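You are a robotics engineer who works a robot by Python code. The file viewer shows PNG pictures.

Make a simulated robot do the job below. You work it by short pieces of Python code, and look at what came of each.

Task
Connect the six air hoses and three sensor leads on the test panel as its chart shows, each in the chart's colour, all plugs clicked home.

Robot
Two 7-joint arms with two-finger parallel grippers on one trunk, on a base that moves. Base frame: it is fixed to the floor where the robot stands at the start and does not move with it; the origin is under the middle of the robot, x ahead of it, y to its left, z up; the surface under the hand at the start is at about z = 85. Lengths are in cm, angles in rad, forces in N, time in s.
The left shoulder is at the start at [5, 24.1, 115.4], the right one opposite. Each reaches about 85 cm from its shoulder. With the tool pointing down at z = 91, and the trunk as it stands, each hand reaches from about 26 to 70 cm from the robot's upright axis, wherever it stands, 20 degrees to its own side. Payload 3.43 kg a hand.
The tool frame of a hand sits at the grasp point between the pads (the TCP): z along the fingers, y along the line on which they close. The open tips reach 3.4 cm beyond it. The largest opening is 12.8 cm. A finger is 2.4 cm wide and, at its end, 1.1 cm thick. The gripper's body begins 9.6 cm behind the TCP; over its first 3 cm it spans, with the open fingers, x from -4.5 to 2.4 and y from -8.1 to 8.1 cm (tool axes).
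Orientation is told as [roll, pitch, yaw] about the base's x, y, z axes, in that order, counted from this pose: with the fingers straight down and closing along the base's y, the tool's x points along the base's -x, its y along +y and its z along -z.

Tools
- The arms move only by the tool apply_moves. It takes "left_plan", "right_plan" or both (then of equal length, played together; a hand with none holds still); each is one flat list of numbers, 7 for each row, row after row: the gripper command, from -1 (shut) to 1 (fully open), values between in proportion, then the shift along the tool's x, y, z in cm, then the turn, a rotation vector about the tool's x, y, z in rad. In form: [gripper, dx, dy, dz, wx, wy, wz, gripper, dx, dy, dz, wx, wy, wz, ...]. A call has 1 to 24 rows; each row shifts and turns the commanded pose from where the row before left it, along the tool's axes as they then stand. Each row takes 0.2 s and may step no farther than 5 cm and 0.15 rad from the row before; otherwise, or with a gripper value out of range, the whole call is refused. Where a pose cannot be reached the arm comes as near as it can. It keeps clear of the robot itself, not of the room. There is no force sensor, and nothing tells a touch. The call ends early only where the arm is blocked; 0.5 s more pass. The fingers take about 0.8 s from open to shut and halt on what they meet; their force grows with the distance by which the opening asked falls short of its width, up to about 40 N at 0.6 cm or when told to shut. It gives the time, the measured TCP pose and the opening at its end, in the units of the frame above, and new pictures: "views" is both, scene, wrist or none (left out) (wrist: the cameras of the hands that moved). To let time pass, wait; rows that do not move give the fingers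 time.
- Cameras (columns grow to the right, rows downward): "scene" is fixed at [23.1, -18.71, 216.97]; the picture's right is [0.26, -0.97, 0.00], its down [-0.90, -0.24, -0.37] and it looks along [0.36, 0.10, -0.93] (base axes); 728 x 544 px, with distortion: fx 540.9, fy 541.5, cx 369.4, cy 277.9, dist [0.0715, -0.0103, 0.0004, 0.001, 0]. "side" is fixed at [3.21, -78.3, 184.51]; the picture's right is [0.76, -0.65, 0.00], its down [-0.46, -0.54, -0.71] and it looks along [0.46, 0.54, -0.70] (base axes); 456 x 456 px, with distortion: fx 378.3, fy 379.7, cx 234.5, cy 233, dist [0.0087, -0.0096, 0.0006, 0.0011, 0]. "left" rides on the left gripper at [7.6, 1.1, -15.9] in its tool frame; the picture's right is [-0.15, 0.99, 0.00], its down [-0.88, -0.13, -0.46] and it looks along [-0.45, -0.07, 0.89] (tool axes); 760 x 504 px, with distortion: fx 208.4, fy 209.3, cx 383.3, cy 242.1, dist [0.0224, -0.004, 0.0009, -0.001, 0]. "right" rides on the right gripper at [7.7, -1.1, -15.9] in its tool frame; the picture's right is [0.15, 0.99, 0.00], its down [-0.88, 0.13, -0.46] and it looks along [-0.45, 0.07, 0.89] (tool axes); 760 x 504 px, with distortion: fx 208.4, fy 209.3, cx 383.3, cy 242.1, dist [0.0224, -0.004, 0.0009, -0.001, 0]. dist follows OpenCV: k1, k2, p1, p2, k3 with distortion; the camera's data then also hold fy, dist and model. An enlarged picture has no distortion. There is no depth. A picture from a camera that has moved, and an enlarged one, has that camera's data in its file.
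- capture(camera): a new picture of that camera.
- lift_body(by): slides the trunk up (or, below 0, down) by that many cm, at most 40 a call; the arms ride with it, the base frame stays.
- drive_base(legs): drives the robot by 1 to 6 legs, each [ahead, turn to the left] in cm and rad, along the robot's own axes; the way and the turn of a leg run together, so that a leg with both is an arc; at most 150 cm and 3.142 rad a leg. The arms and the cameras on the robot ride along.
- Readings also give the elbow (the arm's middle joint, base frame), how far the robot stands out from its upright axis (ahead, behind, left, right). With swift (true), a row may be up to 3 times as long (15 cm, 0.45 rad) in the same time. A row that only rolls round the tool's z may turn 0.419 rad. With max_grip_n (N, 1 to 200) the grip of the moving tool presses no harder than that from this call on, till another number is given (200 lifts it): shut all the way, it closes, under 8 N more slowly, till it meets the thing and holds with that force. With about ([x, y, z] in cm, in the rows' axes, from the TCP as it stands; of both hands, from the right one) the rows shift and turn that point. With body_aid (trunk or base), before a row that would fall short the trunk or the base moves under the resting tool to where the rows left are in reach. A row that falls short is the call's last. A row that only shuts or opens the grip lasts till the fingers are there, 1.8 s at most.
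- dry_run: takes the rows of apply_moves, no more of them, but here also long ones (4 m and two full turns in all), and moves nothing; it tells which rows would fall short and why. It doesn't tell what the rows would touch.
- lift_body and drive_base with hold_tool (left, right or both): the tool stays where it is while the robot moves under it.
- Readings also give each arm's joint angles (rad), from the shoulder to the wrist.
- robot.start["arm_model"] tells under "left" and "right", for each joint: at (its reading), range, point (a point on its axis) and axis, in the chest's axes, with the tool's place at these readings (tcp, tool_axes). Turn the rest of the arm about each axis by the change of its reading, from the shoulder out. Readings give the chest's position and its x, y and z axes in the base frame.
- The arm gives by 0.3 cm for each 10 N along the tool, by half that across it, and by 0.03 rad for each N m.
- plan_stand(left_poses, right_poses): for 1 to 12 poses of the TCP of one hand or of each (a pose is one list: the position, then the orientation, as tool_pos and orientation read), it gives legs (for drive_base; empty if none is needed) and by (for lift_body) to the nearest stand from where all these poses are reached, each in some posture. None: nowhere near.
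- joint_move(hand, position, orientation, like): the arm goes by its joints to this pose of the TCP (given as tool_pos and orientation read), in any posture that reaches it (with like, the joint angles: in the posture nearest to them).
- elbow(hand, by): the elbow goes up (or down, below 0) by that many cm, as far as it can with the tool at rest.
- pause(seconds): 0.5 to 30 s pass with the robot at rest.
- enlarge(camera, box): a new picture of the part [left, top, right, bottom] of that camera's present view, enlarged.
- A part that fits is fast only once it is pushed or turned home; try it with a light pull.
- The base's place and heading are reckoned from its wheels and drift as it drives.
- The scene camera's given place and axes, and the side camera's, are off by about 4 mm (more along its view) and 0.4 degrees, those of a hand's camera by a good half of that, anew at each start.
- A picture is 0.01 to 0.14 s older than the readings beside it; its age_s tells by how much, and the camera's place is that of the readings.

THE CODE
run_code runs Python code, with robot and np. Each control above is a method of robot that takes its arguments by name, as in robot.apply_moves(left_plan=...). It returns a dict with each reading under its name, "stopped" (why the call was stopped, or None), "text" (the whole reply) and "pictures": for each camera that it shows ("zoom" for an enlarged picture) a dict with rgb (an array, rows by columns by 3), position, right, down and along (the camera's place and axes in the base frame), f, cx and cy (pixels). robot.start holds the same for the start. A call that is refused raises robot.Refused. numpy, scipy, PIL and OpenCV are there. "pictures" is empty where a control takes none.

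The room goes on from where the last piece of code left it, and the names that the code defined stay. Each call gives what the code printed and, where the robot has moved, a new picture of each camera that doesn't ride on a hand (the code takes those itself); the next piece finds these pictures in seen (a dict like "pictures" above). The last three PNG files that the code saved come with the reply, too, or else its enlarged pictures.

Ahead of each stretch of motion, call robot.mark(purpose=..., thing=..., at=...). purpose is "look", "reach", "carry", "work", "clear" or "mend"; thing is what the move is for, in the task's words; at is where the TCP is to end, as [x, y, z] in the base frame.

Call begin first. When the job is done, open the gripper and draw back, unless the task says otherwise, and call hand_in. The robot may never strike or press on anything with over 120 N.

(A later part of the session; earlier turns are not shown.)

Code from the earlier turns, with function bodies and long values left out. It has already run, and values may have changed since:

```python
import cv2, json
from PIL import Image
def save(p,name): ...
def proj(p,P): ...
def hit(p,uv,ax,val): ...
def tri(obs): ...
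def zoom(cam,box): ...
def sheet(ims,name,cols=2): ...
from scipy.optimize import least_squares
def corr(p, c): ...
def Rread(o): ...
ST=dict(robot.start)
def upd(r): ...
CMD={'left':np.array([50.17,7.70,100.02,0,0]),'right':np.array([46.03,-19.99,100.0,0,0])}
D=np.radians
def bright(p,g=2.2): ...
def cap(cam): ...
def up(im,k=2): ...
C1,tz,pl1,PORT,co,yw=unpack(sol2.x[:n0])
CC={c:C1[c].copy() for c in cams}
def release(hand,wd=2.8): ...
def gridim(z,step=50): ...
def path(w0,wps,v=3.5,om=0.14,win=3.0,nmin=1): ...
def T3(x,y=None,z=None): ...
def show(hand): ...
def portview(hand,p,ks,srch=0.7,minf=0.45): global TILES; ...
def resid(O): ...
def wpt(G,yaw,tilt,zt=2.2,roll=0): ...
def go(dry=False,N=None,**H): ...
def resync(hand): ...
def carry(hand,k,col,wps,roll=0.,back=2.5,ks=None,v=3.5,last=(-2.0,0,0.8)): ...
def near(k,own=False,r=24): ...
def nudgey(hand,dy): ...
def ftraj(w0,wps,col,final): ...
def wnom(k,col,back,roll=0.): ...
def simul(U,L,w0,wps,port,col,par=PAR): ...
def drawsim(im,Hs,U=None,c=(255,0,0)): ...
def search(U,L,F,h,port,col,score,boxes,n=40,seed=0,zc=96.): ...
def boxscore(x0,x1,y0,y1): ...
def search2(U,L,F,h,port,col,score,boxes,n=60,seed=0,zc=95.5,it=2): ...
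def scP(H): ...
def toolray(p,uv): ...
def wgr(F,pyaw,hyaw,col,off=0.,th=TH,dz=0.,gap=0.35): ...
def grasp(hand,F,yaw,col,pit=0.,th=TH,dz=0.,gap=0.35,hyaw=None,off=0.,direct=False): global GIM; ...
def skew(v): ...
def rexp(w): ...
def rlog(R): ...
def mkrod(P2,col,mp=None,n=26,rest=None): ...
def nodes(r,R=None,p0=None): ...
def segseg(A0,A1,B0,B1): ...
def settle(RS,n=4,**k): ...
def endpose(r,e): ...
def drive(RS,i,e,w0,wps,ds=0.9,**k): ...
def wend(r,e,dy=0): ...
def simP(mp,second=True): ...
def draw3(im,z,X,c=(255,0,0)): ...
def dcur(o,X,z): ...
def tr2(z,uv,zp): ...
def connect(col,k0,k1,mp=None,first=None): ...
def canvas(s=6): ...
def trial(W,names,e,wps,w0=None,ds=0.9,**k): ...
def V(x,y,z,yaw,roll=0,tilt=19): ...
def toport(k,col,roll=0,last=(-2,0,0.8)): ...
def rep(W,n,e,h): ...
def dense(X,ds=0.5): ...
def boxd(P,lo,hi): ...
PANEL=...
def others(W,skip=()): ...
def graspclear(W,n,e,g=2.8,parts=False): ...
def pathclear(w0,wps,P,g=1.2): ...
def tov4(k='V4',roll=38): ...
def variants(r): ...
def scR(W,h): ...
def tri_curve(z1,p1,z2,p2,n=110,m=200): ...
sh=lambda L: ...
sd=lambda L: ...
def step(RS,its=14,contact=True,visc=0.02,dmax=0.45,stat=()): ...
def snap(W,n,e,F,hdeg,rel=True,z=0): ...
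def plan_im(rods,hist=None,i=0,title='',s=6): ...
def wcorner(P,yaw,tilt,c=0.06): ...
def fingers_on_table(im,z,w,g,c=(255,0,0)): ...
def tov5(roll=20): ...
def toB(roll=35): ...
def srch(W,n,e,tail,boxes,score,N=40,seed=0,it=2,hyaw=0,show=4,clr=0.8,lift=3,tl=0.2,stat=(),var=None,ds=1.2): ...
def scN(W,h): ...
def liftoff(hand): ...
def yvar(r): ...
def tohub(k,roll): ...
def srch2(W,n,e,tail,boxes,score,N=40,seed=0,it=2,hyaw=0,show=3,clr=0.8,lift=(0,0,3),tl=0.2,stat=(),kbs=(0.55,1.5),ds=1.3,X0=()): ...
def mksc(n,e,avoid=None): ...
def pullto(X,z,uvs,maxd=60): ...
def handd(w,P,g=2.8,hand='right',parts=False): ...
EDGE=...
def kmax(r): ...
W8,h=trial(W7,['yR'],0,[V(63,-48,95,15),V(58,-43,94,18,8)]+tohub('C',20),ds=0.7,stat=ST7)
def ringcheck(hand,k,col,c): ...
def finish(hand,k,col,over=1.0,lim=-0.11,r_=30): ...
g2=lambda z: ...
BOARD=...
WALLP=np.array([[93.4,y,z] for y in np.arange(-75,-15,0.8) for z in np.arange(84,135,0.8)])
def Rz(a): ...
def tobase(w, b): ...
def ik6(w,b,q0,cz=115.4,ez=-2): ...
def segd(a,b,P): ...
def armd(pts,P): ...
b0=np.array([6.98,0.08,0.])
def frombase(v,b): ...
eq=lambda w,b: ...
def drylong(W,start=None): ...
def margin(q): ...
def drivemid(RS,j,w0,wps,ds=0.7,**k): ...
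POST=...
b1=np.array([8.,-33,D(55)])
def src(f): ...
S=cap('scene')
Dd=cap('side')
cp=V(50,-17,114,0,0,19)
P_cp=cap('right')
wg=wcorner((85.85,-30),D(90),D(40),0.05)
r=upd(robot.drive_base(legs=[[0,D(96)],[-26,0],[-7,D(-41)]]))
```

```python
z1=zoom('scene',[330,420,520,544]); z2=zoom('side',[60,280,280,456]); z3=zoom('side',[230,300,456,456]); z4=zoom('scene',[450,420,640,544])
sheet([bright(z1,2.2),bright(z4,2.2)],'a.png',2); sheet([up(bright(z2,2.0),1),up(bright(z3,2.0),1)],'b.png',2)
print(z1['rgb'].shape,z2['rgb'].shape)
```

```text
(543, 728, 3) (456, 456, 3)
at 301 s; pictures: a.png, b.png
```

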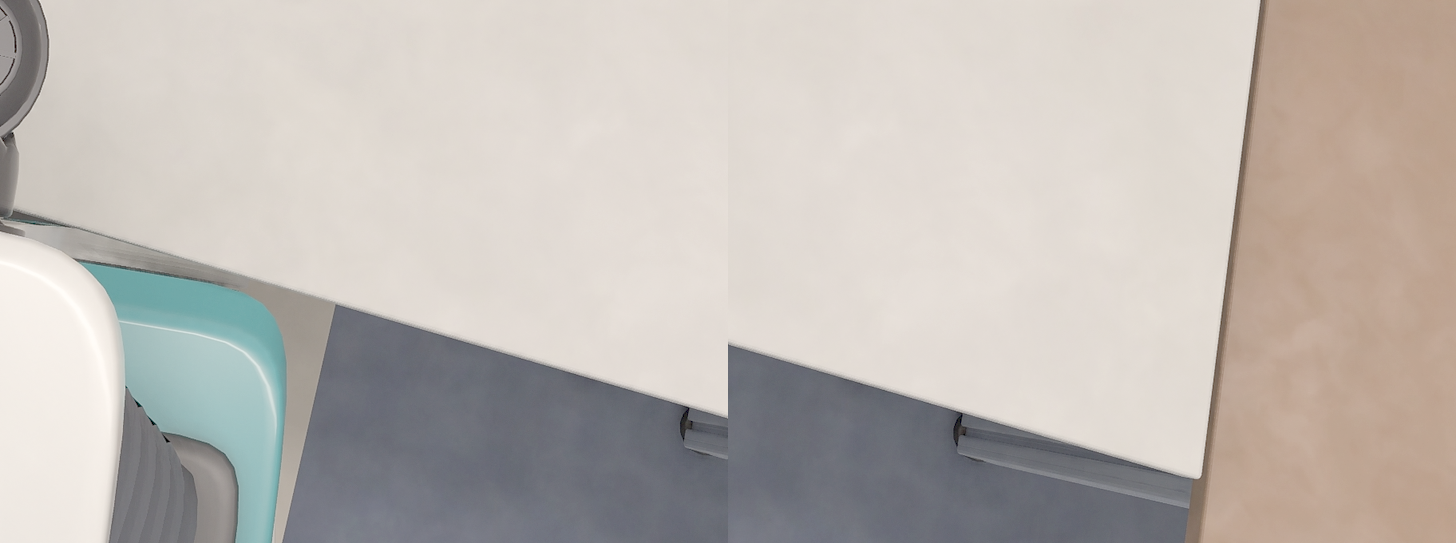

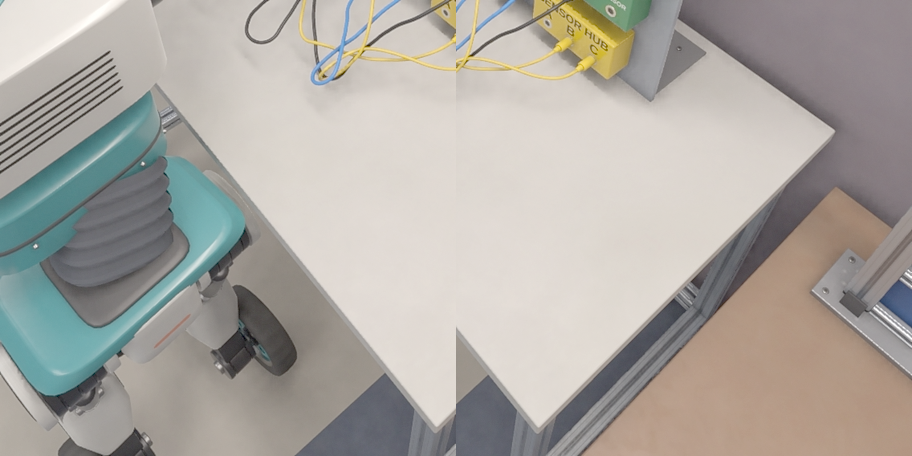

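```python
a=corr(z1,CC['scene']); b=corr(z2,CC['side'])
for z in (0,2,5,10,20,40):
    print(z,hit(a,(335,305),2,z),hit(a,(285,541),2,z),'|',hit(b,(385,375),2,z),hit(b,(297,454),2,z))
Dd=cap('side'); S=cap('scene')
z5=zoom('side',[100,340,216,456]); z6=zoom('side',[130,310,206,386]); z7=zoom('side',[190,380,266,456])
sheet([up(bright(z,1.8),1) for z in (z5,z6,z7)],'a.png',3)
print(r['text'])
```

```text
0 [ 29.31 -35.22   0.  ] [  8.22 -35.37   0.  ] | [ 45.58 -35.64   0.  ] [ 21.65 -35.25   0.  ]
2 [ 29.25 -35.06   2.  ] [  8.36 -35.22   2.  ] | [ 45.12 -36.1    2.  ] [ 21.45 -35.72   2.  ]
5 [ 29.16 -34.84   5.  ] [  8.56 -34.99   5.  ] | [ 44.43 -36.79   5.  ] [ 21.15 -36.42   5.  ]
10 [ 29.01 -34.46  10.  ] [  8.89 -34.61  10.  ] | [ 43.27 -37.95  10.  ] [ 20.64 -37.58  10.  ]
20 [ 28.7 -33.7  20. ] [  9.56 -33.84  20.  ] | [ 40.97 -40.26  20.  ] [ 19.63 -39.91  20.  ]
40 [ 28.1  -32.18  40.  ] [ 10.91 -32.31  40.  ] | [ 36.36 -44.88  40.  ] [ 17.6  -44.57  40.  ]
time_s: 301.4
left_tool_pos: [-26.5, 17.83, 104.07]
left_orientation: [0.004, -0.084, 1.648]
left_width: 3.04
left_joint angles: [1.782, 1.342, -1.321, 2.243, 1.833, -1.845, 0.935]
left_elbow: [-47.02, -3.25, 117.75]
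right_tool_pos: [21.07, 31.74, 113.87]
right_orientation: [-0.006, -0.334, 1.657]
right_width: 3.02
right_joint angles: [2.056, 0.749, -1.428, 1.944, 1.766, -1.759, 1.215]
right_elbow: [49.5, 16.96, 126.98]
trunk travel left (down, up): [-32.3, 7.8]
robot x, y, heading: [7.86, -12.84, 1.654]
stands out: [45.4, 28.0, 60.3, 50.0]
chest position: [7.85, -12.73, 115.26]
chest axes: [[-0.0806, 0.9967, 0.0], [-0.9967, -0.0806, 0.0], [0.0, 0.0, 1.0]]
stopped in leg 2: the robot was blocked (the scanner: something stands in the base's way); the commanded pose is now the measured one
at 301 s; pictures: a.png
```

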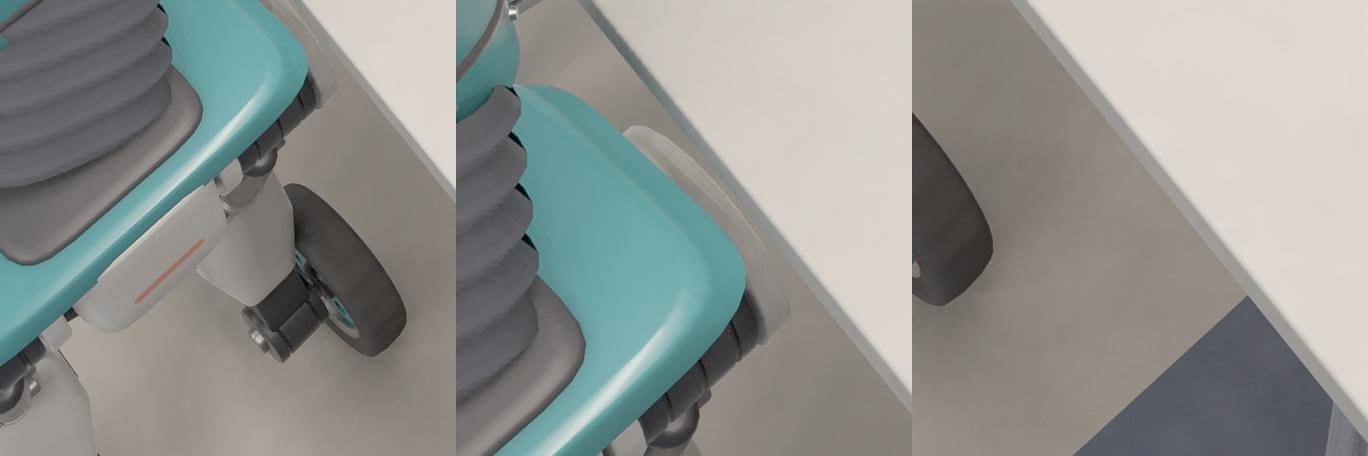

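```python
z8=zoom('scene',[320,450,442,541]); z9=zoom('side',[120,320,196,396])
sheet([gridim(z8),gridim(z9)],'a.png',2)
PL=cap('left'); PR=cap('right'); sheet([bright(PL,1.3),bright(PR,1.3)],'b.png',2)
```

```text
at 301 s; pictures: a.png, b.png
```

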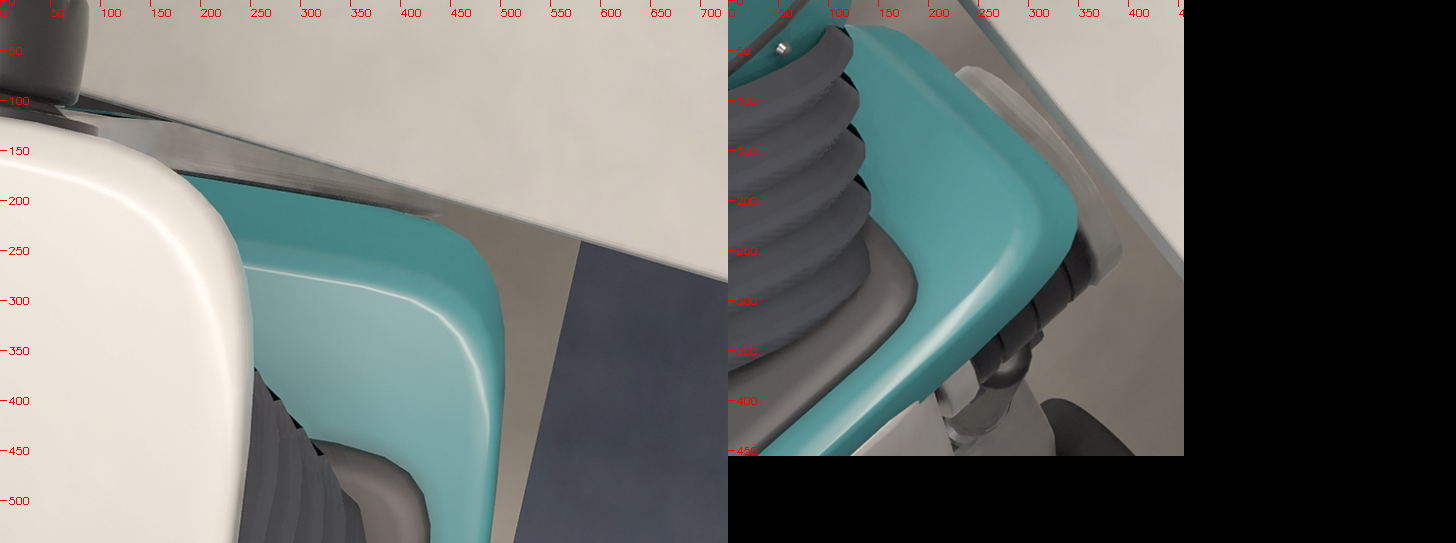

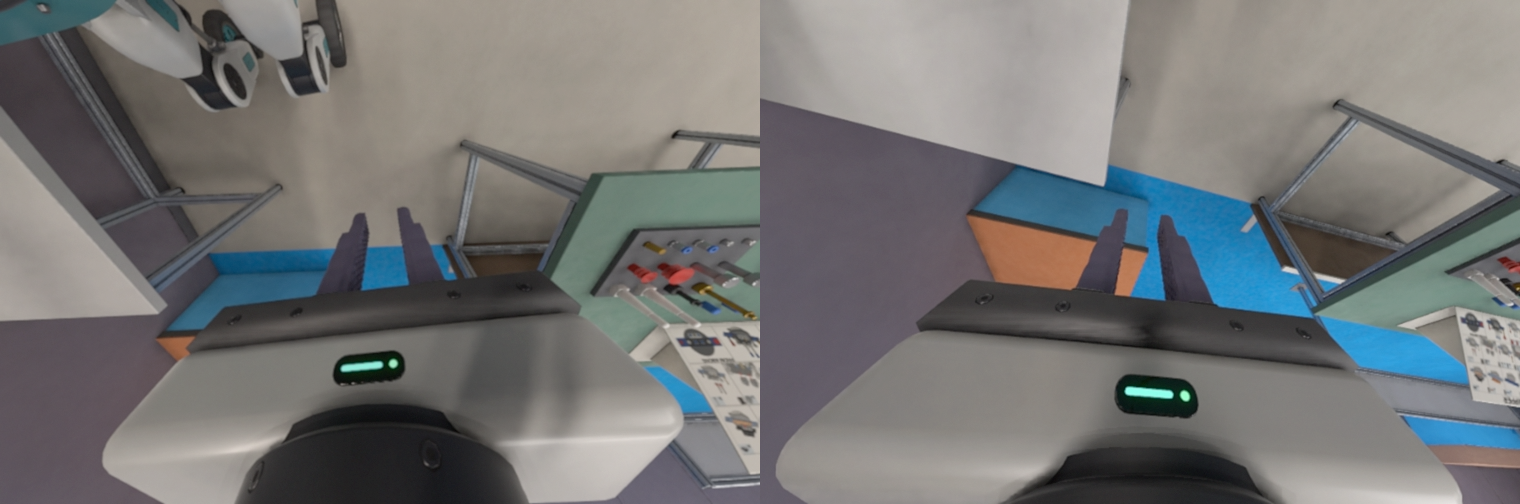

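```python
a=corr(z8,CC['scene']); b=corr(z9,CC['side'])
print('hip rear',tri([(a,(442,212)),(b,(388,252))]))
print('pelvis corner low',tri([(a,(478,245)),(b,(348,218))]))
print('pelvis corner ridge',tri([(a,(455,330)),(b,(292,232))]))
print('bellows base corner',tri([(a,(410,470)),(b,(188,290))]))
print('table edge',hit(a,(300,157),2,85.1),hit(b,(355,130),2,85.1))
for z in (75,85,95): print(z,hit(PL,(592,174),2,z),hit(PL,(758,168),2,z))
print('legs',hit(PL,(465,144),2,0),hit(PL,(677,134),2,0),hit(PR,(578,103),2,0),hit(PL,(279,188),2,0),hit(PR,(366,81),2,0))
print('corner',tri([(PL,(165,306)),(PR,(345,186))]))
```

```text
hip rear (array([ 27.27, -24.16,  71.21]), [array([  6.9, -10.6]), array([-9.2,  3.2])])
pelvis corner low (array([ 25.65, -25.32,  79.08]), [array([-1.6,  2.6]), array([ 2.2, -0.8])])
pelvis corner ridge (array([ 22.57, -25.15,  81.15]), [array([ 0.5, -0.9]), array([-0.8,  0.3])])
bellows base corner (array([ 17.25, -24.62,  81.45]), [array([-1.6,  2.9]), array([ 2.4, -0.9])])
table edge [ 26.91 -17.81  85.1 ] [ 27.12 -24.71  85.1 ]
75 [-71.32  23.26  75.  ] [-105.94   24.49   75.  ]
85 [-61.43  20.01  85.  ] [-88.33  20.97  85.  ]
95 [-51.53  16.76  95.  ] [-70.71  17.44  95.  ]
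legs [-71.29  26.68   0.  ] [-179.84   30.04    0.  ] [-69.89  26.58   0.  ] [32.91 42.78 -0.  ] [33.47 41.66  0.  ]
corner (array([28.48, 46.89, 82.91]), [array([0.7, 2.5]), array([-0.1, -2.9])])
at 301 s; pictures: none, as the robot has not moved
```

```python
bN=np.array([7.85,-12.78,1.653])
for uv,z in (((348,218),79),((200,42),79),((165,27),79.5),((150,27),80.5),((245,68),76),((385,240),73)):
    P=hit(b,uv,2,z); print(uv,P,Rz(-bN[2])@(P-[bN[0],bN[1],0]))
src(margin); print(b0, b1 if 'b1' in globals() else None)
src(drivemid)
print(np.round(wg,2))
```

```text
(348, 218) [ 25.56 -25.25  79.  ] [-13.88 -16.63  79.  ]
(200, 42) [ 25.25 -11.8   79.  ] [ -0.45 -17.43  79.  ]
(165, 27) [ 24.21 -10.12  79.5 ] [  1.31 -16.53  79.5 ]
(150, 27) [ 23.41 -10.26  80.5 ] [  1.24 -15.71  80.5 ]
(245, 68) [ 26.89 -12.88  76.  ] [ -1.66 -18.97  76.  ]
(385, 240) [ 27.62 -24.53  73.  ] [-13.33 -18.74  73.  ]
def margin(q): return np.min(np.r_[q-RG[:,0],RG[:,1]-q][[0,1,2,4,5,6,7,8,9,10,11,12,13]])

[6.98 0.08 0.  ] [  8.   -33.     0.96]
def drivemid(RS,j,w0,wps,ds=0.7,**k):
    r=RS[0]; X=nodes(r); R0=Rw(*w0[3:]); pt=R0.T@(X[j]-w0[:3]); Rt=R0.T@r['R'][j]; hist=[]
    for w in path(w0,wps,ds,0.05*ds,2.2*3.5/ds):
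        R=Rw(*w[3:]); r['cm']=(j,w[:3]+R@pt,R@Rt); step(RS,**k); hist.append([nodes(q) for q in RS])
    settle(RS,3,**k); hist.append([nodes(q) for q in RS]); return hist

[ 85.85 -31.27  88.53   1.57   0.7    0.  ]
at 301 s; pictures: none, as the robot has not moved
```

```python
resync('right'); resync('left'); b0=bN.copy(); print(CMD)
def arc(b,s,a):
    ch=s*(np.sin(a/2)/(a/2) if abs(a)>1e-6 else 1); return np.array([b[0]+ch*np.cos(b[2]+a/2),b[1]+ch*np.sin(b[2]+a/2),b[2]+a])
APP=[V(56,-30,113,58,0,24),V(67,-46,109,68,0,31),V(77,-51,104,80,0,37),V(85,-46,98,90,0,40),wg+T3(0,-4,5),wg]
OUTW=[wg+T3(0,-3,9),V(85.5,-46,104,88,0,36),V(83,-57,108,60,0,27),V(74,-58,107,25,0,27)]
LEG=np.array([[x,y] for x in (28.6,32.6) for y in (-58,-62)]+[[30.6,-58],[28.6,-60]])
def legclear(b):
    Q=(LEG-b[:2])@Rz(b[2])[:2,:2]
    def bd(lo,hi): return np.linalg.norm(np.maximum(np.maximum(np.array(lo)-Q,Q-np.array(hi)),0),axis=1).min()
    return min(bd([-10.5,-23.5],[10.5,23.5]),bd([-15,-19],[18,19]))
for s,a in ((-25,-20),(-27,-20),(-26,-24),(-26,-17)):
    b=arc(bN,s,D(a)); w0=frombase(tobase(CMD['right'],bN),b); q=np.array(ST['right_joint angles']); out=[]
    for w in path(w0,APP+OUTW,6,0.25,1):
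        q,e,pts=ik6(w,b,q); out.append((e,margin(q),armd(pts,np.vstack([BOARD,POST,EDGE])),q[3]))
    out=np.array(out); print(s,a,b[:2],np.degrees(b[2]).round(1),'leg',round(legclear(b),1),'err',out[:,0].max().round(2),'margin',out[:,1].min().round(2),'arm',out[:,2].min().round(1),'q4',out[:,3].min().round(2),w0[:3])
    print('   ',drylong([eq(w,b) for w in APP+OUTW])[:300])
```

```text
{'left': array([-26.5 ,  17.83, 104.07,   1.65,   0.08,   0.  ]), 'right': array([ 21.07,  31.74, 113.87,   1.66,   0.33,  -0.01])}
Traceback (most recent call last):
  File "code170", line 15, in <module>
    q,e,pts=ik6(w,b,q); out.append((e,margin(q),armd(pts,np.vstack([BOARD,POST,EDGE])),q[3]))
                                                         ~~~~~~~~~^^^^^^^^^^^^^^^^^^^
ValueError: all the input arrays must have same number of dimensions, but the array at index 0 has 2 dimension(s) and the array at index 1 has 3 dimension(s)
at 301 s; pictures: none, as the robot has not moved
```

```python
print(np.shape(BOARD),np.shape(POST),np.shape(EDGE),np.shape(WALLP),BOARD.min(0),BOARD.max(0),WALLP.min(0),WALLP.max(0))
for s,a in ((-25,-20),(-27,-20),(-26,-24),(-26,-17)):
    b=arc(bN,s,D(a)); w0=frombase(tobase(CMD['right'],bN),b); q=np.array(ST['right_joint angles']); out=[]
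    for w in path(w0,APP+OUTW,6,0.25,1):
        q,e,pts=ik6(w,b,q); out.append((e,margin(q),armd(pts,BOARD),q[3],handd(w,BOARD,4.5),handd(w,WALLP,4.5)))
    out=np.array(out); print(s,a,b[:2],np.degrees(b[2]).round(1),'leg',round(legclear(b),1),'err',out[:,0].max().round(2),'margin',out[:,1].min().round(2),'arm',out[:,2].min().round(1),'q4',out[:,3].min().round(2),'hand',out[:,4:].min(0),w0[:3])
    print('   ',drylong([eq(w,b) for w in APP+OUTW])[:300])
```

```text
(759, 3) (4, 14, 3) (2, 6, 3) (4800, 3) [ 73.3 -41.5  85.5] [ 78.3 -27.  139.9] [ 93.4 -75.   84. ] [ 93.4 -15.8 134.4]
-25 -20 [  5.56 -37.55] 74.7 leg 5.2 err 0.01 margin 0.02 arm 3.4 q4 0.7 hand [1.13 1.15] [ 33.21  -0.23 113.87]
    every row is in reach
-27 -20 [  5.37 -39.53] 74.7 leg 4.0 err 0.01 margin 0.02 arm 3.3 q4 0.76 hand [1.11 1.15] [ 33.02  -2.22 113.87]
    every row is in reach
-26 -24 [  4.57 -38.38] 70.7 leg 5.7 err 0.01 margin 0.02 arm 3.2 q4 0.69 hand [1.12 1.15] [ 34.76  -3.09 113.87]
    every row is in reach
-26 -17 [  6.14 -38.63] 77.7 leg 4.5 err 0.01 margin 0.02 arm 3.4 q4 0.76 hand [1.11 1.15] [ 31.8    0.08 113.87]
    right hand would fall short: row 1, 2, 3, 4, 5, 6, 7, 8, 9, 10 (row 1: joint 6 at its end (1 is at the shoulder); short by 14.0 cm and 0.122 rad; another posture of the arm reaches the last pose; with body_aid the robot looks for a place from which the rows are in reach)
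at 301 s; pictures: scene, side
```

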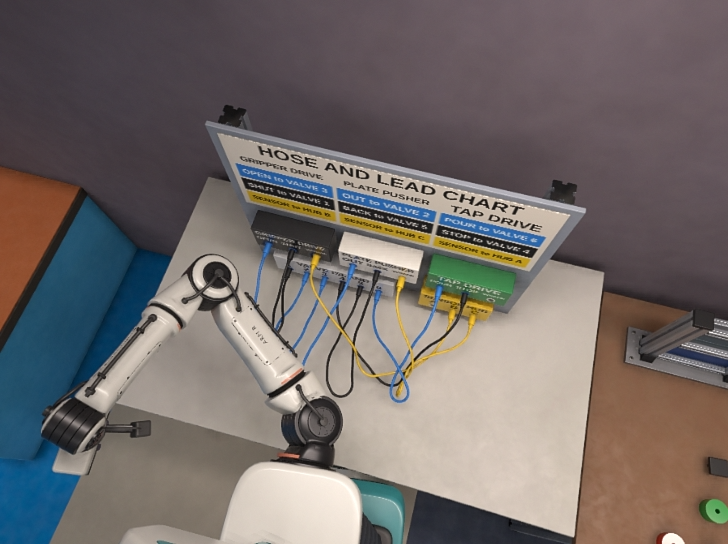

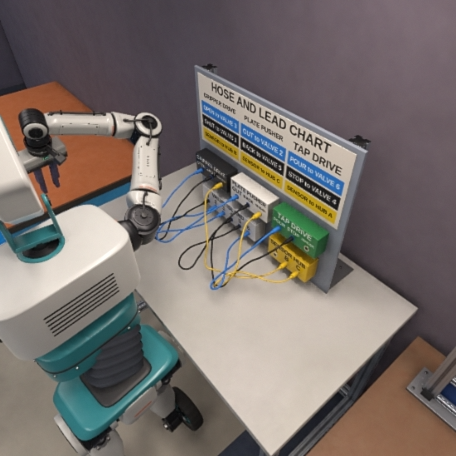

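```python
robot.mark(purpose='reach',thing='third yellow sensor lead, behind the panel',at=wg[:3].tolist())
r=upd(robot.drive_base(legs=[[-26,D(-24)]]))
print(r['stopped']); print(r['text'][:900])
```

```text
None
time_s: 303.5
left_tool_pos: [-14.65, 4.13, 104.17]
left_orientation: [0.004, -0.084, 1.236]
left_width: 3.04
left_joint angles: [1.78, 1.344, -1.319, 2.243, 1.833, -1.845, 0.934]
left_elbow: [-41.93, -7.46, 117.43]
right_tool_pos: [34.66, -2.4, 113.9]
right_orientation: [-0.006, -0.334, 1.248]
right_width: 3.02
right_joint angles: [2.056, 0.75, -1.428, 1.946, 1.766, -1.761, 1.215]
right_elbow: [54.68, -27.23, 126.85]
trunk travel left (down, up): [-32.3, 7.8]
robot x, y, heading: [4.74, -37.82, 1.24]
stands out: [45.4, 28.0, 60.3, 50.0]
chest position: [4.6, -37.66, 115.26]
chest axes: [[0.3249, 0.9457, 0.0002], [-0.9457, 0.3249, 0.0001], [0.0, -0.0002, 1.0]]
at 304 s; pictures: scene, side
```

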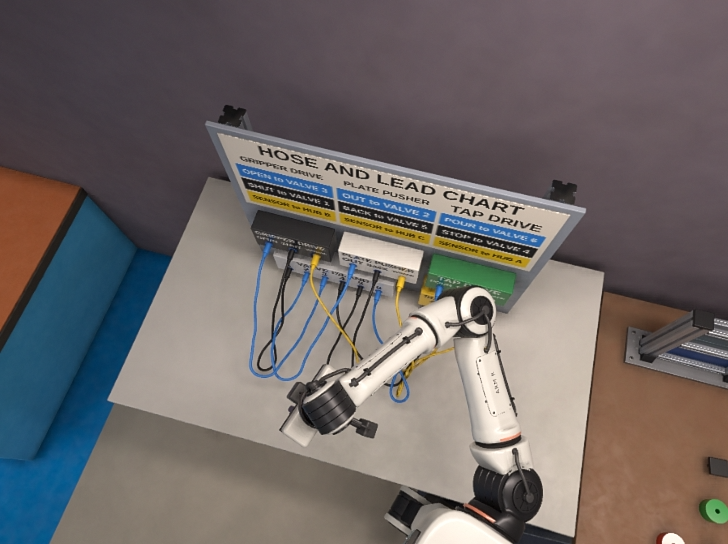

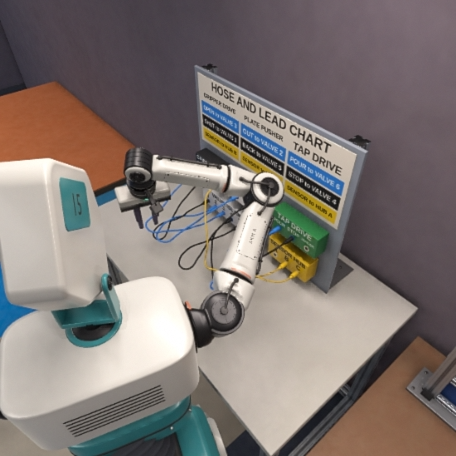

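```python
TD=dict(R=np.eye(3),t=np.zeros(3))
def tdpic(p,T=None):
    T=T or TD; q=dict(p); q['position']=T['R']@np.array(p['position'],float)+T['t']
    for k in('right','down','along'): q[k]=T['R']@np.array(p[k],float)
    return q
def pose(hand): return TD['R']@np.array(ST[hand+'_tool_pos'],float)+TD['t'],TD['R']@Rread(ST[hand+'_orientation'])
def cap(cam):
    p=robot.capture(camera=cam)['pictures'][cam]
    return corr(tdpic(p) if cam in('left','right') else p,CC[cam])
def zoom(cam,box):
    p=robot.enlarge(camera=cam,box=[int(b) for b in box])['pictures']['zoom']
    return tdpic(p) if cam in('left','right') else p
def mkT(x,c): R=Rz(x[2]); return dict(R=R,t=c-R@c+[x[0],x[1],x[3] if len(x)>3 else 0])
def applyT(T):
    TD['t']=T['R']@TD['t']+T['t']; TD['R']=T['R']@TD['R']
    for h in('left','right'):
        CMD[h][:3]=T['R']@CMD[h][:3]+T['t']; CMD[h][3]+=np.arctan2(T['R'][1,0],T['R'][0,0])
def basew():
    c=TD['R']@np.array(ST['chest position'])+TD['t']; a=TD['R']@np.array(ST['chest axes'][0]); return np.array([c[0],c[1],np.arctan2(a[1],a[0])])
resync('right'); resync('left'); b0=basew()
p=cap('right'); im=bright(p,1.3).copy()
for k in PORT:
    uv=proj(p,PORT[k]); cv2.circle(im,tuple(np.round(uv).astype(int)),2,(255,0,0),1)
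Image.fromarray(up(im,2)).save('a.png')
O,tiles=portview('right',p,list(PORT),1.2); sheet(tiles,'b.png',6); print({k:v[2] for k,v in O.items()})
```

```text
{'SHUT': 0.65, 'GS': 0.6, 'OUT': 0.67, 'BACK': 0.68, 'PS': 0.46, 'V1': 0.68, 'V2': 0.67, 'V3': 0.56, 'V4': 0.67, 'V6': 0.68}
at 304 s; pictures: a.png
```

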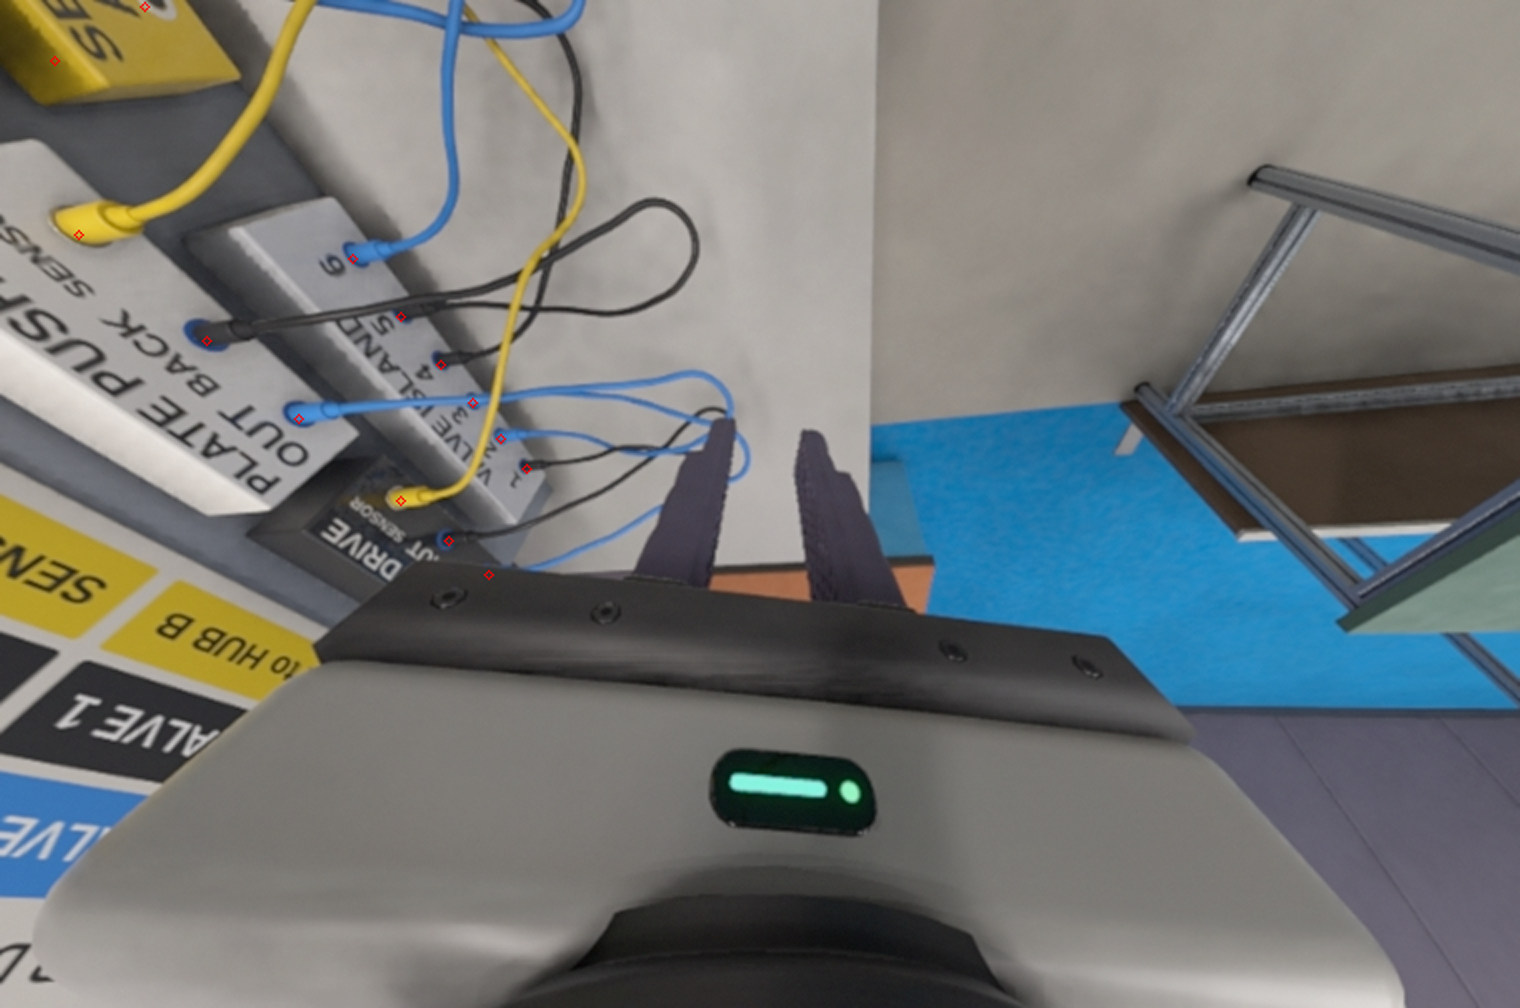

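```python
def fitT(OS,c,sp=1.0,sr=0.02):
    def f(x):
        T=mkT(x,c); r=[x[0]/sp,x[1]/sp,x[2]/sr,x[3]/0.15]
        for O in OS:
            for k,(z,uv,fr) in O.items():
                px=np.linalg.norm(proj(z,PORT[k]+[0,0,0.05])-proj(z,PORT[k]))+0.8; r+=list((proj(tdpic(z,T),PORT[k])-uv)/px*min(1,fr/0.7))
        return np.array(r)
    s=least_squares(f,np.zeros(4),loss='soft_l1'); C=np.linalg.inv(s.jac.T@s.jac)
    print('x',s.x.round(3),'deg',np.degrees(s.x[2]).round(2),'sd',np.sqrt(np.diag(C)).round(3),'res',np.round(s.fun[4:],1)); return s.x
c=np.r_[b0[:2],0]; x=fitT([O],c); T=mkT(x,c)
for P in ([68,-10,100],[86,-32,88]): print(P,T['R']@P+T['t']-P)
sheet(tiles,'c.png',4)
print('table edge',[hit(tdpic(p,T),uv,2,85.1) for uv in ((438.5,10),(436,200))])
```

```text
x [ 1.08 -1.06  0.02 -0.01] deg 1.17 sd [0.22 0.23 0.   0.07] res [ 0.3 -0.1  0.3 -0.  -0.   0.2  0.3  0.5 -0.7  0.3 -0.2 -0.6 -0.  -0.2  0.1 -0.2  0.1  0.2 -0.4 -0.2]
[68, -10, 100] [ 0.51  0.23 -0.01]
[86, -32, 88] [ 0.95  0.6  -0.01]
table edge [array([ 27.03, -14.97,  85.1 ]), array([26.9 , 14.53, 85.1 ])]
at 304 s; pictures: c.png
```

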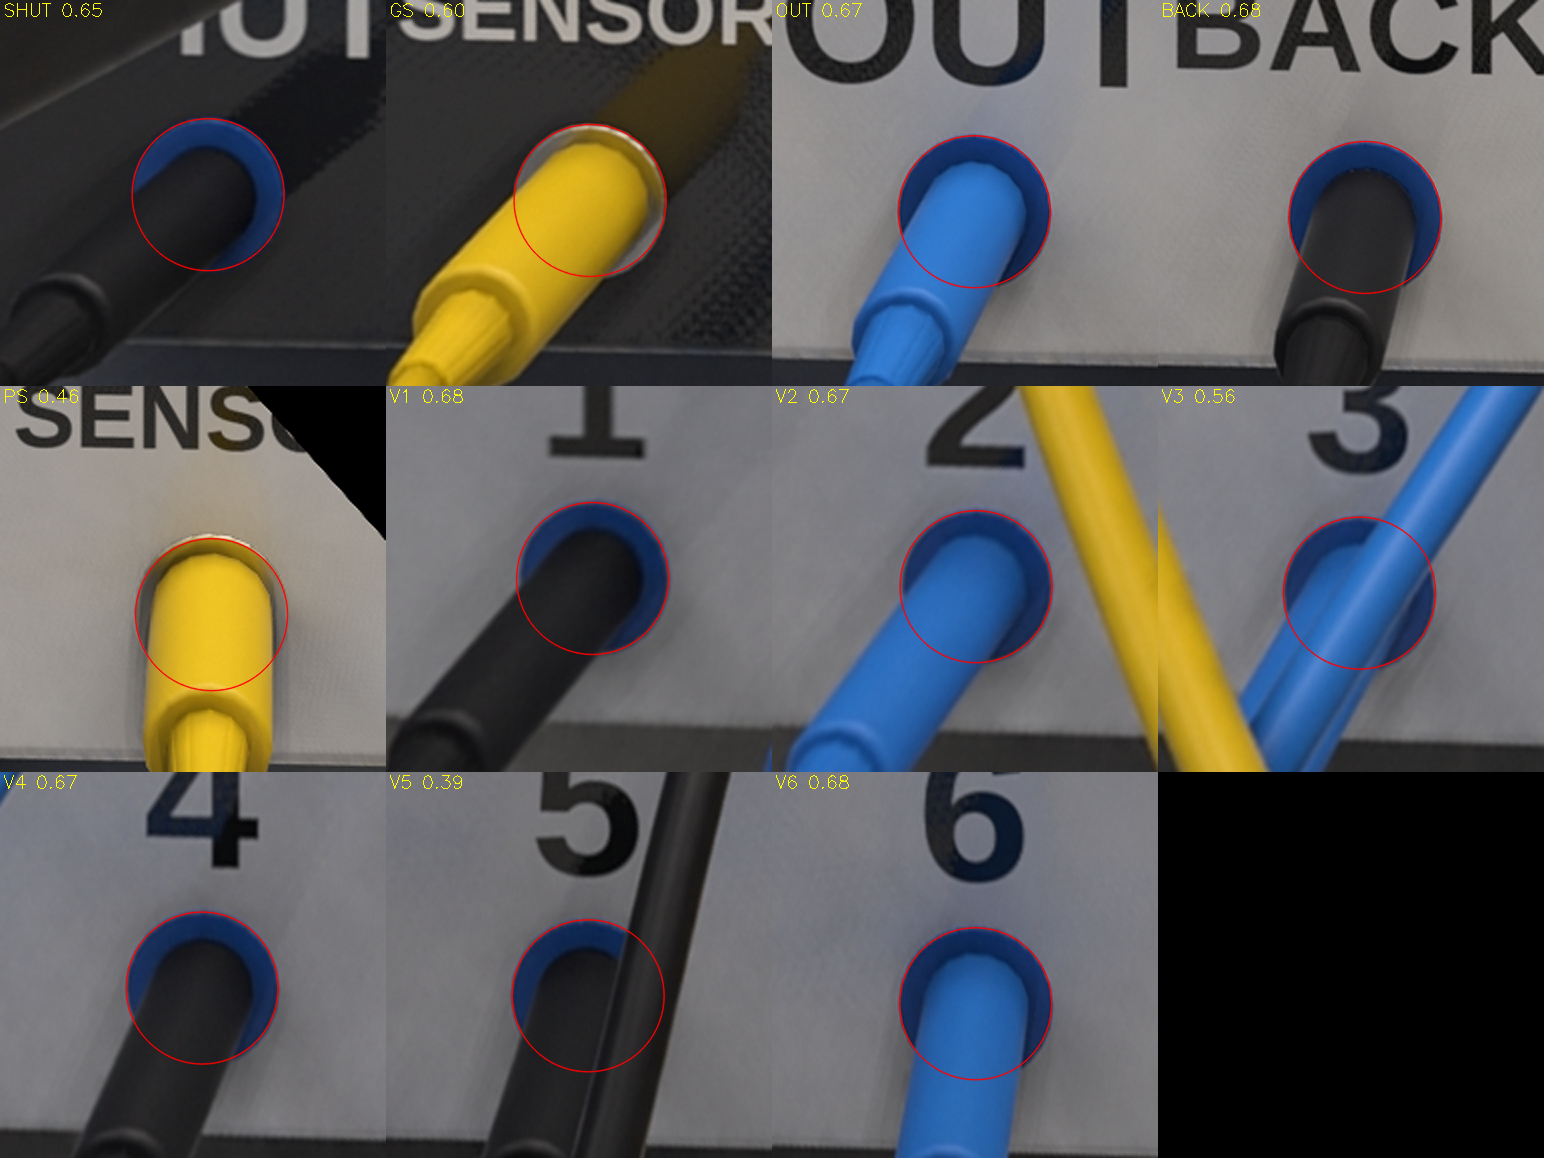

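```python
applyT(T); b0=basew(); print(b0,np.degrees(b0[2]),CMD['right'])
APP=[V(50,-20,113,62,0,26),V(60,-38,111,62,0,29),V(68,-48,108,70,0,32),V(77,-52,104,80,0,37),V(85,-47,99,90,0,40),wg+T3(0,-4,5),wg]
PP=go(dry=True,right=dict(wps=APP[:3],v=4,om=0.148,win=2.5))
print(drylong(path(CMD['right'],APP+OUTW,9,0.3,1)[:24]))
q=np.array(ST['right_joint angles'])
HOSES=others(W8)
for w in path(CMD['right'],APP,6,0.25,1):
    q,e,pts=ik6(w,b0,q,ez=5); print(w[:3].round(1),np.degrees(w[3:5]).round(0),round(e,2),round(margin(q),2),'arm',round(armd(pts,BOARD),1),'hand',round(handd(w,np.vstack([BOARD,PANEL]),4.5),1),round(handd(w,WALLP,4.5),1),round(handd(w,HOSES,4.5),1),pts[3].round(0),q.round(2))
```

```text
[  5.68 -38.72   1.26] 72.20661990260837 [ 35.02  -2.85 113.89   1.27   0.33  -0.01]
rows 17 every row is in reach
every row is in reach
[ 36.8  -4.9 113.8] [71. 20.] 0.0 0.02 arm 10.8 hand 25.7 51.4 17.8 [ 57. -26. 121.] [ 1.77  0.77 -1.07  2.03  1.65 -1.99  1.26]
[ 40.6  -9.2 113.6] [69. 22.] 0.0 0.03 arm 8.2 hand 23.1 46.8 16.4 [ 59. -31. 120.] [ 1.78  0.97 -1.03  2.17  1.71 -1.98  1.25]
[ 44.4 -13.6 113.3] [66. 23.] 0.0 0.08 arm 5.6 hand 19.3 41.8 13.2 [ 61. -39. 120.] [ 1.89  1.2  -1.1   2.27  1.78 -1.93  1.19]
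[ 48.1 -17.9 113.1] [63. 25.] 0.0 0.12 arm 6.6 hand 15.5 37.6 10.3 [ 61. -46. 119.] [ 2.17  1.44 -1.34  2.34  1.83 -1.89  1.07]
[ 51.4 -22.5 112.7] [62. 26.] 0.0 0.13 arm 14.4 hand 12.2 34.6 8.5 [ 57. -56. 119.] [ 1.22  1.81 -0.41  2.38  1.9  -1.74  0.85]
[ 54.2 -27.5 112.2] [62. 27.] 0.0 0.13 arm 16.8 hand 9.4 32.3 7.0 [ 51. -64. 120.] [ 1.36  2.16 -0.63  2.38  1.99 -1.57  0.55]
[ 57.  -32.5 111.6] [62. 28.] 0.0 0.14 arm 14.1 hand 6.6 29.9 6.9 [ 44. -69. 120.] [ 1.41  2.42 -0.78  2.34  2.04 -1.47  0.24]
[ 59.8 -37.5 111. ] [62. 29.] 0.0 0.02 arm 12.3 hand 3.7 27.5 8.6 [ 40. -71. 118.] [ 1.51  2.55 -0.91  2.25  2.04 -1.5   0.  ]
[ 63.2 -41.9 109.8] [65. 30.] 0.01 0.02 arm 11.3 hand 3.5 24.8 10.7 [ 41. -71. 114.] [ 1.68  2.55 -1.02  2.11  1.96 -1.63 -0.23]
[ 66.7 -46.3 108.5] [69. 32.] 0.01 0.02 arm 12.2 hand 4.2 21.8 14.2 [ 41. -70. 112.] [ 1.75  2.55 -1.1   1.92  1.92 -1.69 -0.48]
[ 71.  -49.3 106.7] [73. 34.] 0.01 0.02 arm 13.7 hand 5.7 17.2 17.1 [ 41. -71. 115.] [ 1.61  2.55 -1.21  1.68  2.03 -1.56 -0.81]
[ 75.8 -51.3 104.5] [79. 36.] 0.0 0.11 arm 16.0 hand 6.2 12.0 17.8 [ 43. -69. 120.] [ 1.38  2.46 -1.37  1.38  2.29 -1.42 -1.19]
[ 80.3 -50.  102. ] [84. 38.] 0.0 0.3 arm 15.9 hand 5.9 7.2 18.4 [ 49. -66. 120.] [ 1.31  2.26 -1.46  1.1   2.41 -1.44 -1.41]
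[ 84.2 -47.1  99.3] [89. 40.] 0.0 0.24 arm 15.3 hand 5.1 2.9 18.3 [ 54. -61. 120.] [ 1.17  2.03 -1.54  0.8   2.63 -1.46 -1.62]
[ 85.3 -42.3  96.8] [90. 40.] 0.0 0.11 arm 11.7 hand 3.0 1.7 16.0 [ 56. -58. 120.] [ 1.05  1.95 -1.56  0.82  2.75 -1.36 -1.64]
[ 85.7 -37.2  94.4] [90. 40.] 0.0 0.04 arm 7.3 hand 2.1 1.3 14.2 [ 57. -56. 120.] [ 0.92  1.89 -1.51  0.9   2.82 -1.22 -1.62]
[ 85.8 -33.   90.7] [90. 40.] 0.0 0.02 arm 4.0 hand 1.1 1.2 13.4 [ 58. -54. 119.] [ 0.89  1.8  -1.51  0.92  2.84 -1.11 -1.61]
[ 85.8 -31.3  88.5] [90. 40.] 0.0 0.02 arm 2.8 hand 1.1 1.2 13.2 [ 59. -53. 117.] [ 0.94  1.75 -1.57  0.91  2.84 -1.07 -1.61]
at 304 s; pictures: scene, side
```

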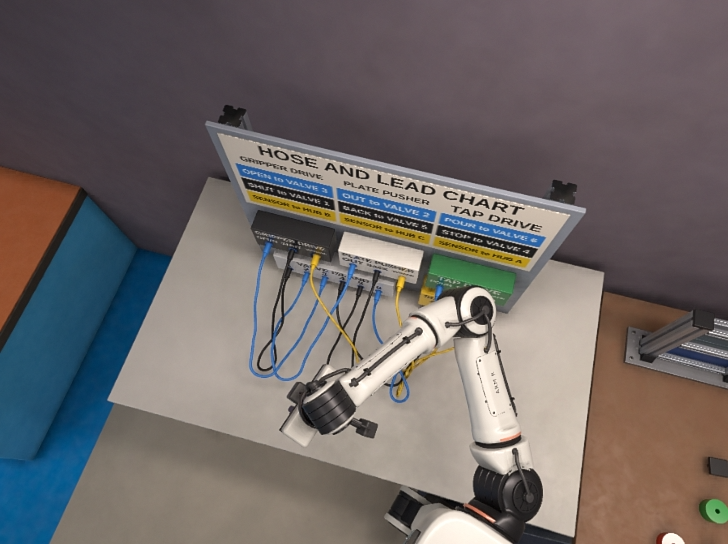

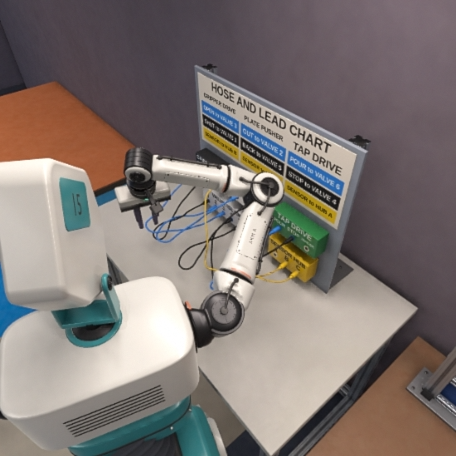

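```python
def evalp(WPS,w0=None,q=None,ez=5,b=None,pr=True,step_=6):
    q=np.array(ST['right_joint angles']) if q is None else q; b=b0 if b is None else b
    for w in path(CMD['right'] if w0 is None else w0,WPS,step_,0.25,1):
        q,e,pts=ik6(w,b,q,ez=ez)
        if pr: print(w[:3].round(1),np.degrees(w[3:]).round(0),round(e,2),round(margin(q),2),'arm',round(armd(pts,BOARD),1),'hand',round(handd(w,np.vstack([BOARD,PANEL]),4.5),1),round(handd(w,WALLP,4.5),1),round(handd(w,HOSES,4.5),1),pts[3].round(0),q.round(2))
    return q
APP=[V(50,-21,113,73,0,26),V(60,-39,111,75,0,29),V(68,-48.5,108,78,0,32),V(77,-51.5,104,84,0,36),V(85,-47,99,90,0,40),wg+T3(0,-4,5),wg]
evalp(APP)
PP=go(dry=True,right=dict(wps=APP[:3],v=4,om=0.148,win=2.5))
print(drylong(path(CMD['right'],APP+OUTW,9,0.3,1)[:24]))
```

```text
[ 36.8  -5.  113.8] [73. 20. -0.] 0.0 0.02 arm 10.8 hand 25.8 51.5 17.8 [ 57. -26. 121.] [ 1.76  0.77 -1.05  2.03  1.65 -1.99  1.24]
[ 40.4  -9.4 113.6] [73. 22. -0.] 0.0 0.05 arm 8.0 hand 23.0 47.4 16.6 [ 59. -32. 120.] [ 1.79  0.99 -1.03  2.17  1.73 -1.95  1.18]
[ 44.  -13.8 113.4] [73. 23. -0.] 0.0 0.13 arm 5.5 hand 19.6 43.0 13.4 [ 61. -40. 120.] [ 1.91  1.24 -1.12  2.28  1.82 -1.88  1.05]
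[ 47.7 -18.2 113.1] [73. 25. -0.] 0.0 0.16 arm 7.2 hand 16.0 38.9 10.5 [ 60. -48. 118.] [ 2.2   1.49 -1.36  2.33  1.87 -1.84  0.88]
[ 51.  -22.8 112.8] [73. 26. -0.] 0.0 0.16 arm 16.8 hand 12.7 35.7 8.6 [ 56. -58. 120.] [ 1.29  1.89 -0.5   2.36  1.98 -1.66  0.59]
[ 53.8 -27.8 112.2] [74. 27.  0.] 0.0 0.17 arm 15.0 hand 9.8 33.2 7.1 [ 49. -65. 120.] [ 1.38  2.21 -0.68  2.34  2.07 -1.52  0.27]
[ 56.6 -32.8 111.7] [74. 28.  0.] 0.0 0.12 arm 12.3 hand 7.0 30.7 6.9 [ 43. -69. 120.] [ 1.41  2.44 -0.82  2.28  2.14 -1.47 -0.04]
[ 59.4 -37.8 111.1] [75. 29.  0.] 0.0 0.02 arm 10.9 hand 4.2 28.3 9.0 [ 40. -70. 118.] [ 1.5   2.55 -0.94  2.18  2.13 -1.52 -0.27]
[ 62.7 -42.2 110. ] [76. 30.  0.] 0.01 0.02 arm 10.6 hand 3.4 25.1 11.7 [ 41. -71. 115.] [ 1.64  2.55 -1.04  2.03  2.05 -1.64 -0.45]
[ 66.3 -46.5 108.6] [77. 31.  0.] 0.01 0.02 arm 12.0 hand 4.3 21.4 14.8 [ 41. -71. 114.] [ 1.68  2.55 -1.11  1.85  2.01 -1.68 -0.67]
[ 70.6 -49.4 106.8] [80. 33.  0.] 0.0 0.02 arm 13.7 hand 5.5 17.0 17.5 [ 41. -70. 118.] [ 1.49  2.55 -1.24  1.62  2.14 -1.53 -0.97]
[ 75.6 -50.9 104.6] [83. 35.  0.] 0.0 0.14 arm 15.5 hand 6.1 11.8 17.7 [ 44. -69. 120.] [ 1.37  2.42 -1.36  1.34  2.29 -1.48 -1.24]
[ 80.2 -49.7 102. ] [86. 38.  0.] 0.0 0.32 arm 15.6 hand 5.7 7.1 18.3 [ 49. -65. 120.] [ 1.31  2.24 -1.45  1.08  2.41 -1.47 -1.43]
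[ 84.2 -47.   99.3] [89. 40.  0.] 0.0 0.24 arm 15.2 hand 5.1 2.8 18.3 [ 54. -60. 120.] [ 1.17  2.03 -1.54  0.8   2.63 -1.47 -1.63]
[ 85.3 -42.3  96.8] [90. 40.  0.] 0.0 0.11 arm 11.7 hand 3.0 1.7 16.0 [ 56. -58. 120.] [ 1.05  1.95 -1.56  0.82  2.75 -1.36 -1.64]
[ 85.7 -37.2  94.4] [90. 40.  0.] 0.0 0.04 arm 7.3 hand 2.1 1.3 14.2 [ 57. -56. 120.] [ 0.92  1.89 -1.51  0.9   2.82 -1.22 -1.62]
[ 85.8 -33.   90.7] [90. 40.  0.] 0.0 0.02 arm 4.0 hand 1.1 1.2 13.4 [ 58. -54. 119.] [ 0.89  1.8  -1.51  0.92  2.84 -1.11 -1.61]
[ 85.8 -31.3  88.5] [90. 40.  0.] 0.0 0.02 arm 2.8 hand 1.1 1.2 13.2 [ 59. -53. 117.] [ 0.94  1.75 -1.57  0.91  2.84 -1.07 -1.61]
rows 17 every row is in reach
every row is in reach
at 304 s; pictures: scene, side
```

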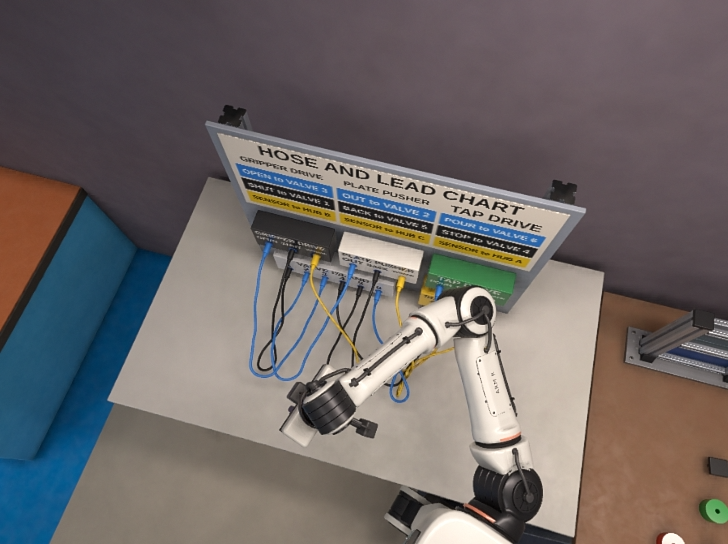

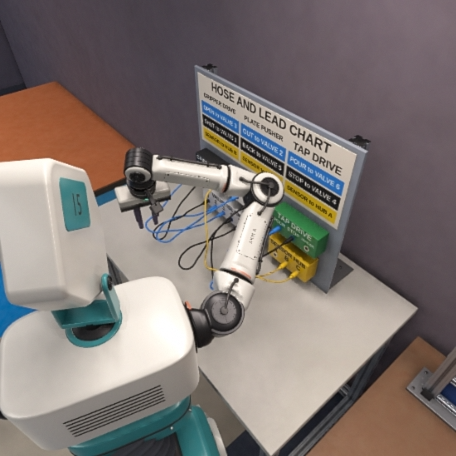

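```python
robot.mark(purpose='reach',thing='third yellow sensor lead, behind the panel',at=wg[:3].tolist())
r=go(right=dict(wps=[V(49.5,-21,113,73,0,26),V(58.5,-38,111.2,75,0,29),V(62,-43.5,110,76,0,30)],g=4.5,span=(0.2,0.9),v=3.8,om=0.148,win=2.5))
p=cap('right'); im=bright(p,1.3).copy()
for k in PORT:
    uv=proj(p,PORT[k]); cv2.circle(im,tuple(np.round(uv).astype(int)),2,(255,0,0),1)
Image.fromarray(up(im,2)).save('a.png')
O2,tiles=portview('right',p,['TS','STOP','POUR','PS','BACK','A','B','C','V6'],0.9); sheet(tiles,'c.png',5); print({k:v[2] for k,v in O2.items()}); print(ST['chest position'])
```

```text
right cmd [ 62.  -43.5 110. ] [76. 30.  0.] err [ 0.11  0.06 -0.01] [0.004, 0.003, -0.0] w 4.53 q [ 1.9   2.46 -1.01  2.04  1.95 -1.89 -0.36] elb [41.82, -68.3, 108.97] t 308.1
{'A': 0.51}
[4.58, -37.69, 115.28]
at 308 s; pictures: scene, side, a.png, c.png
```

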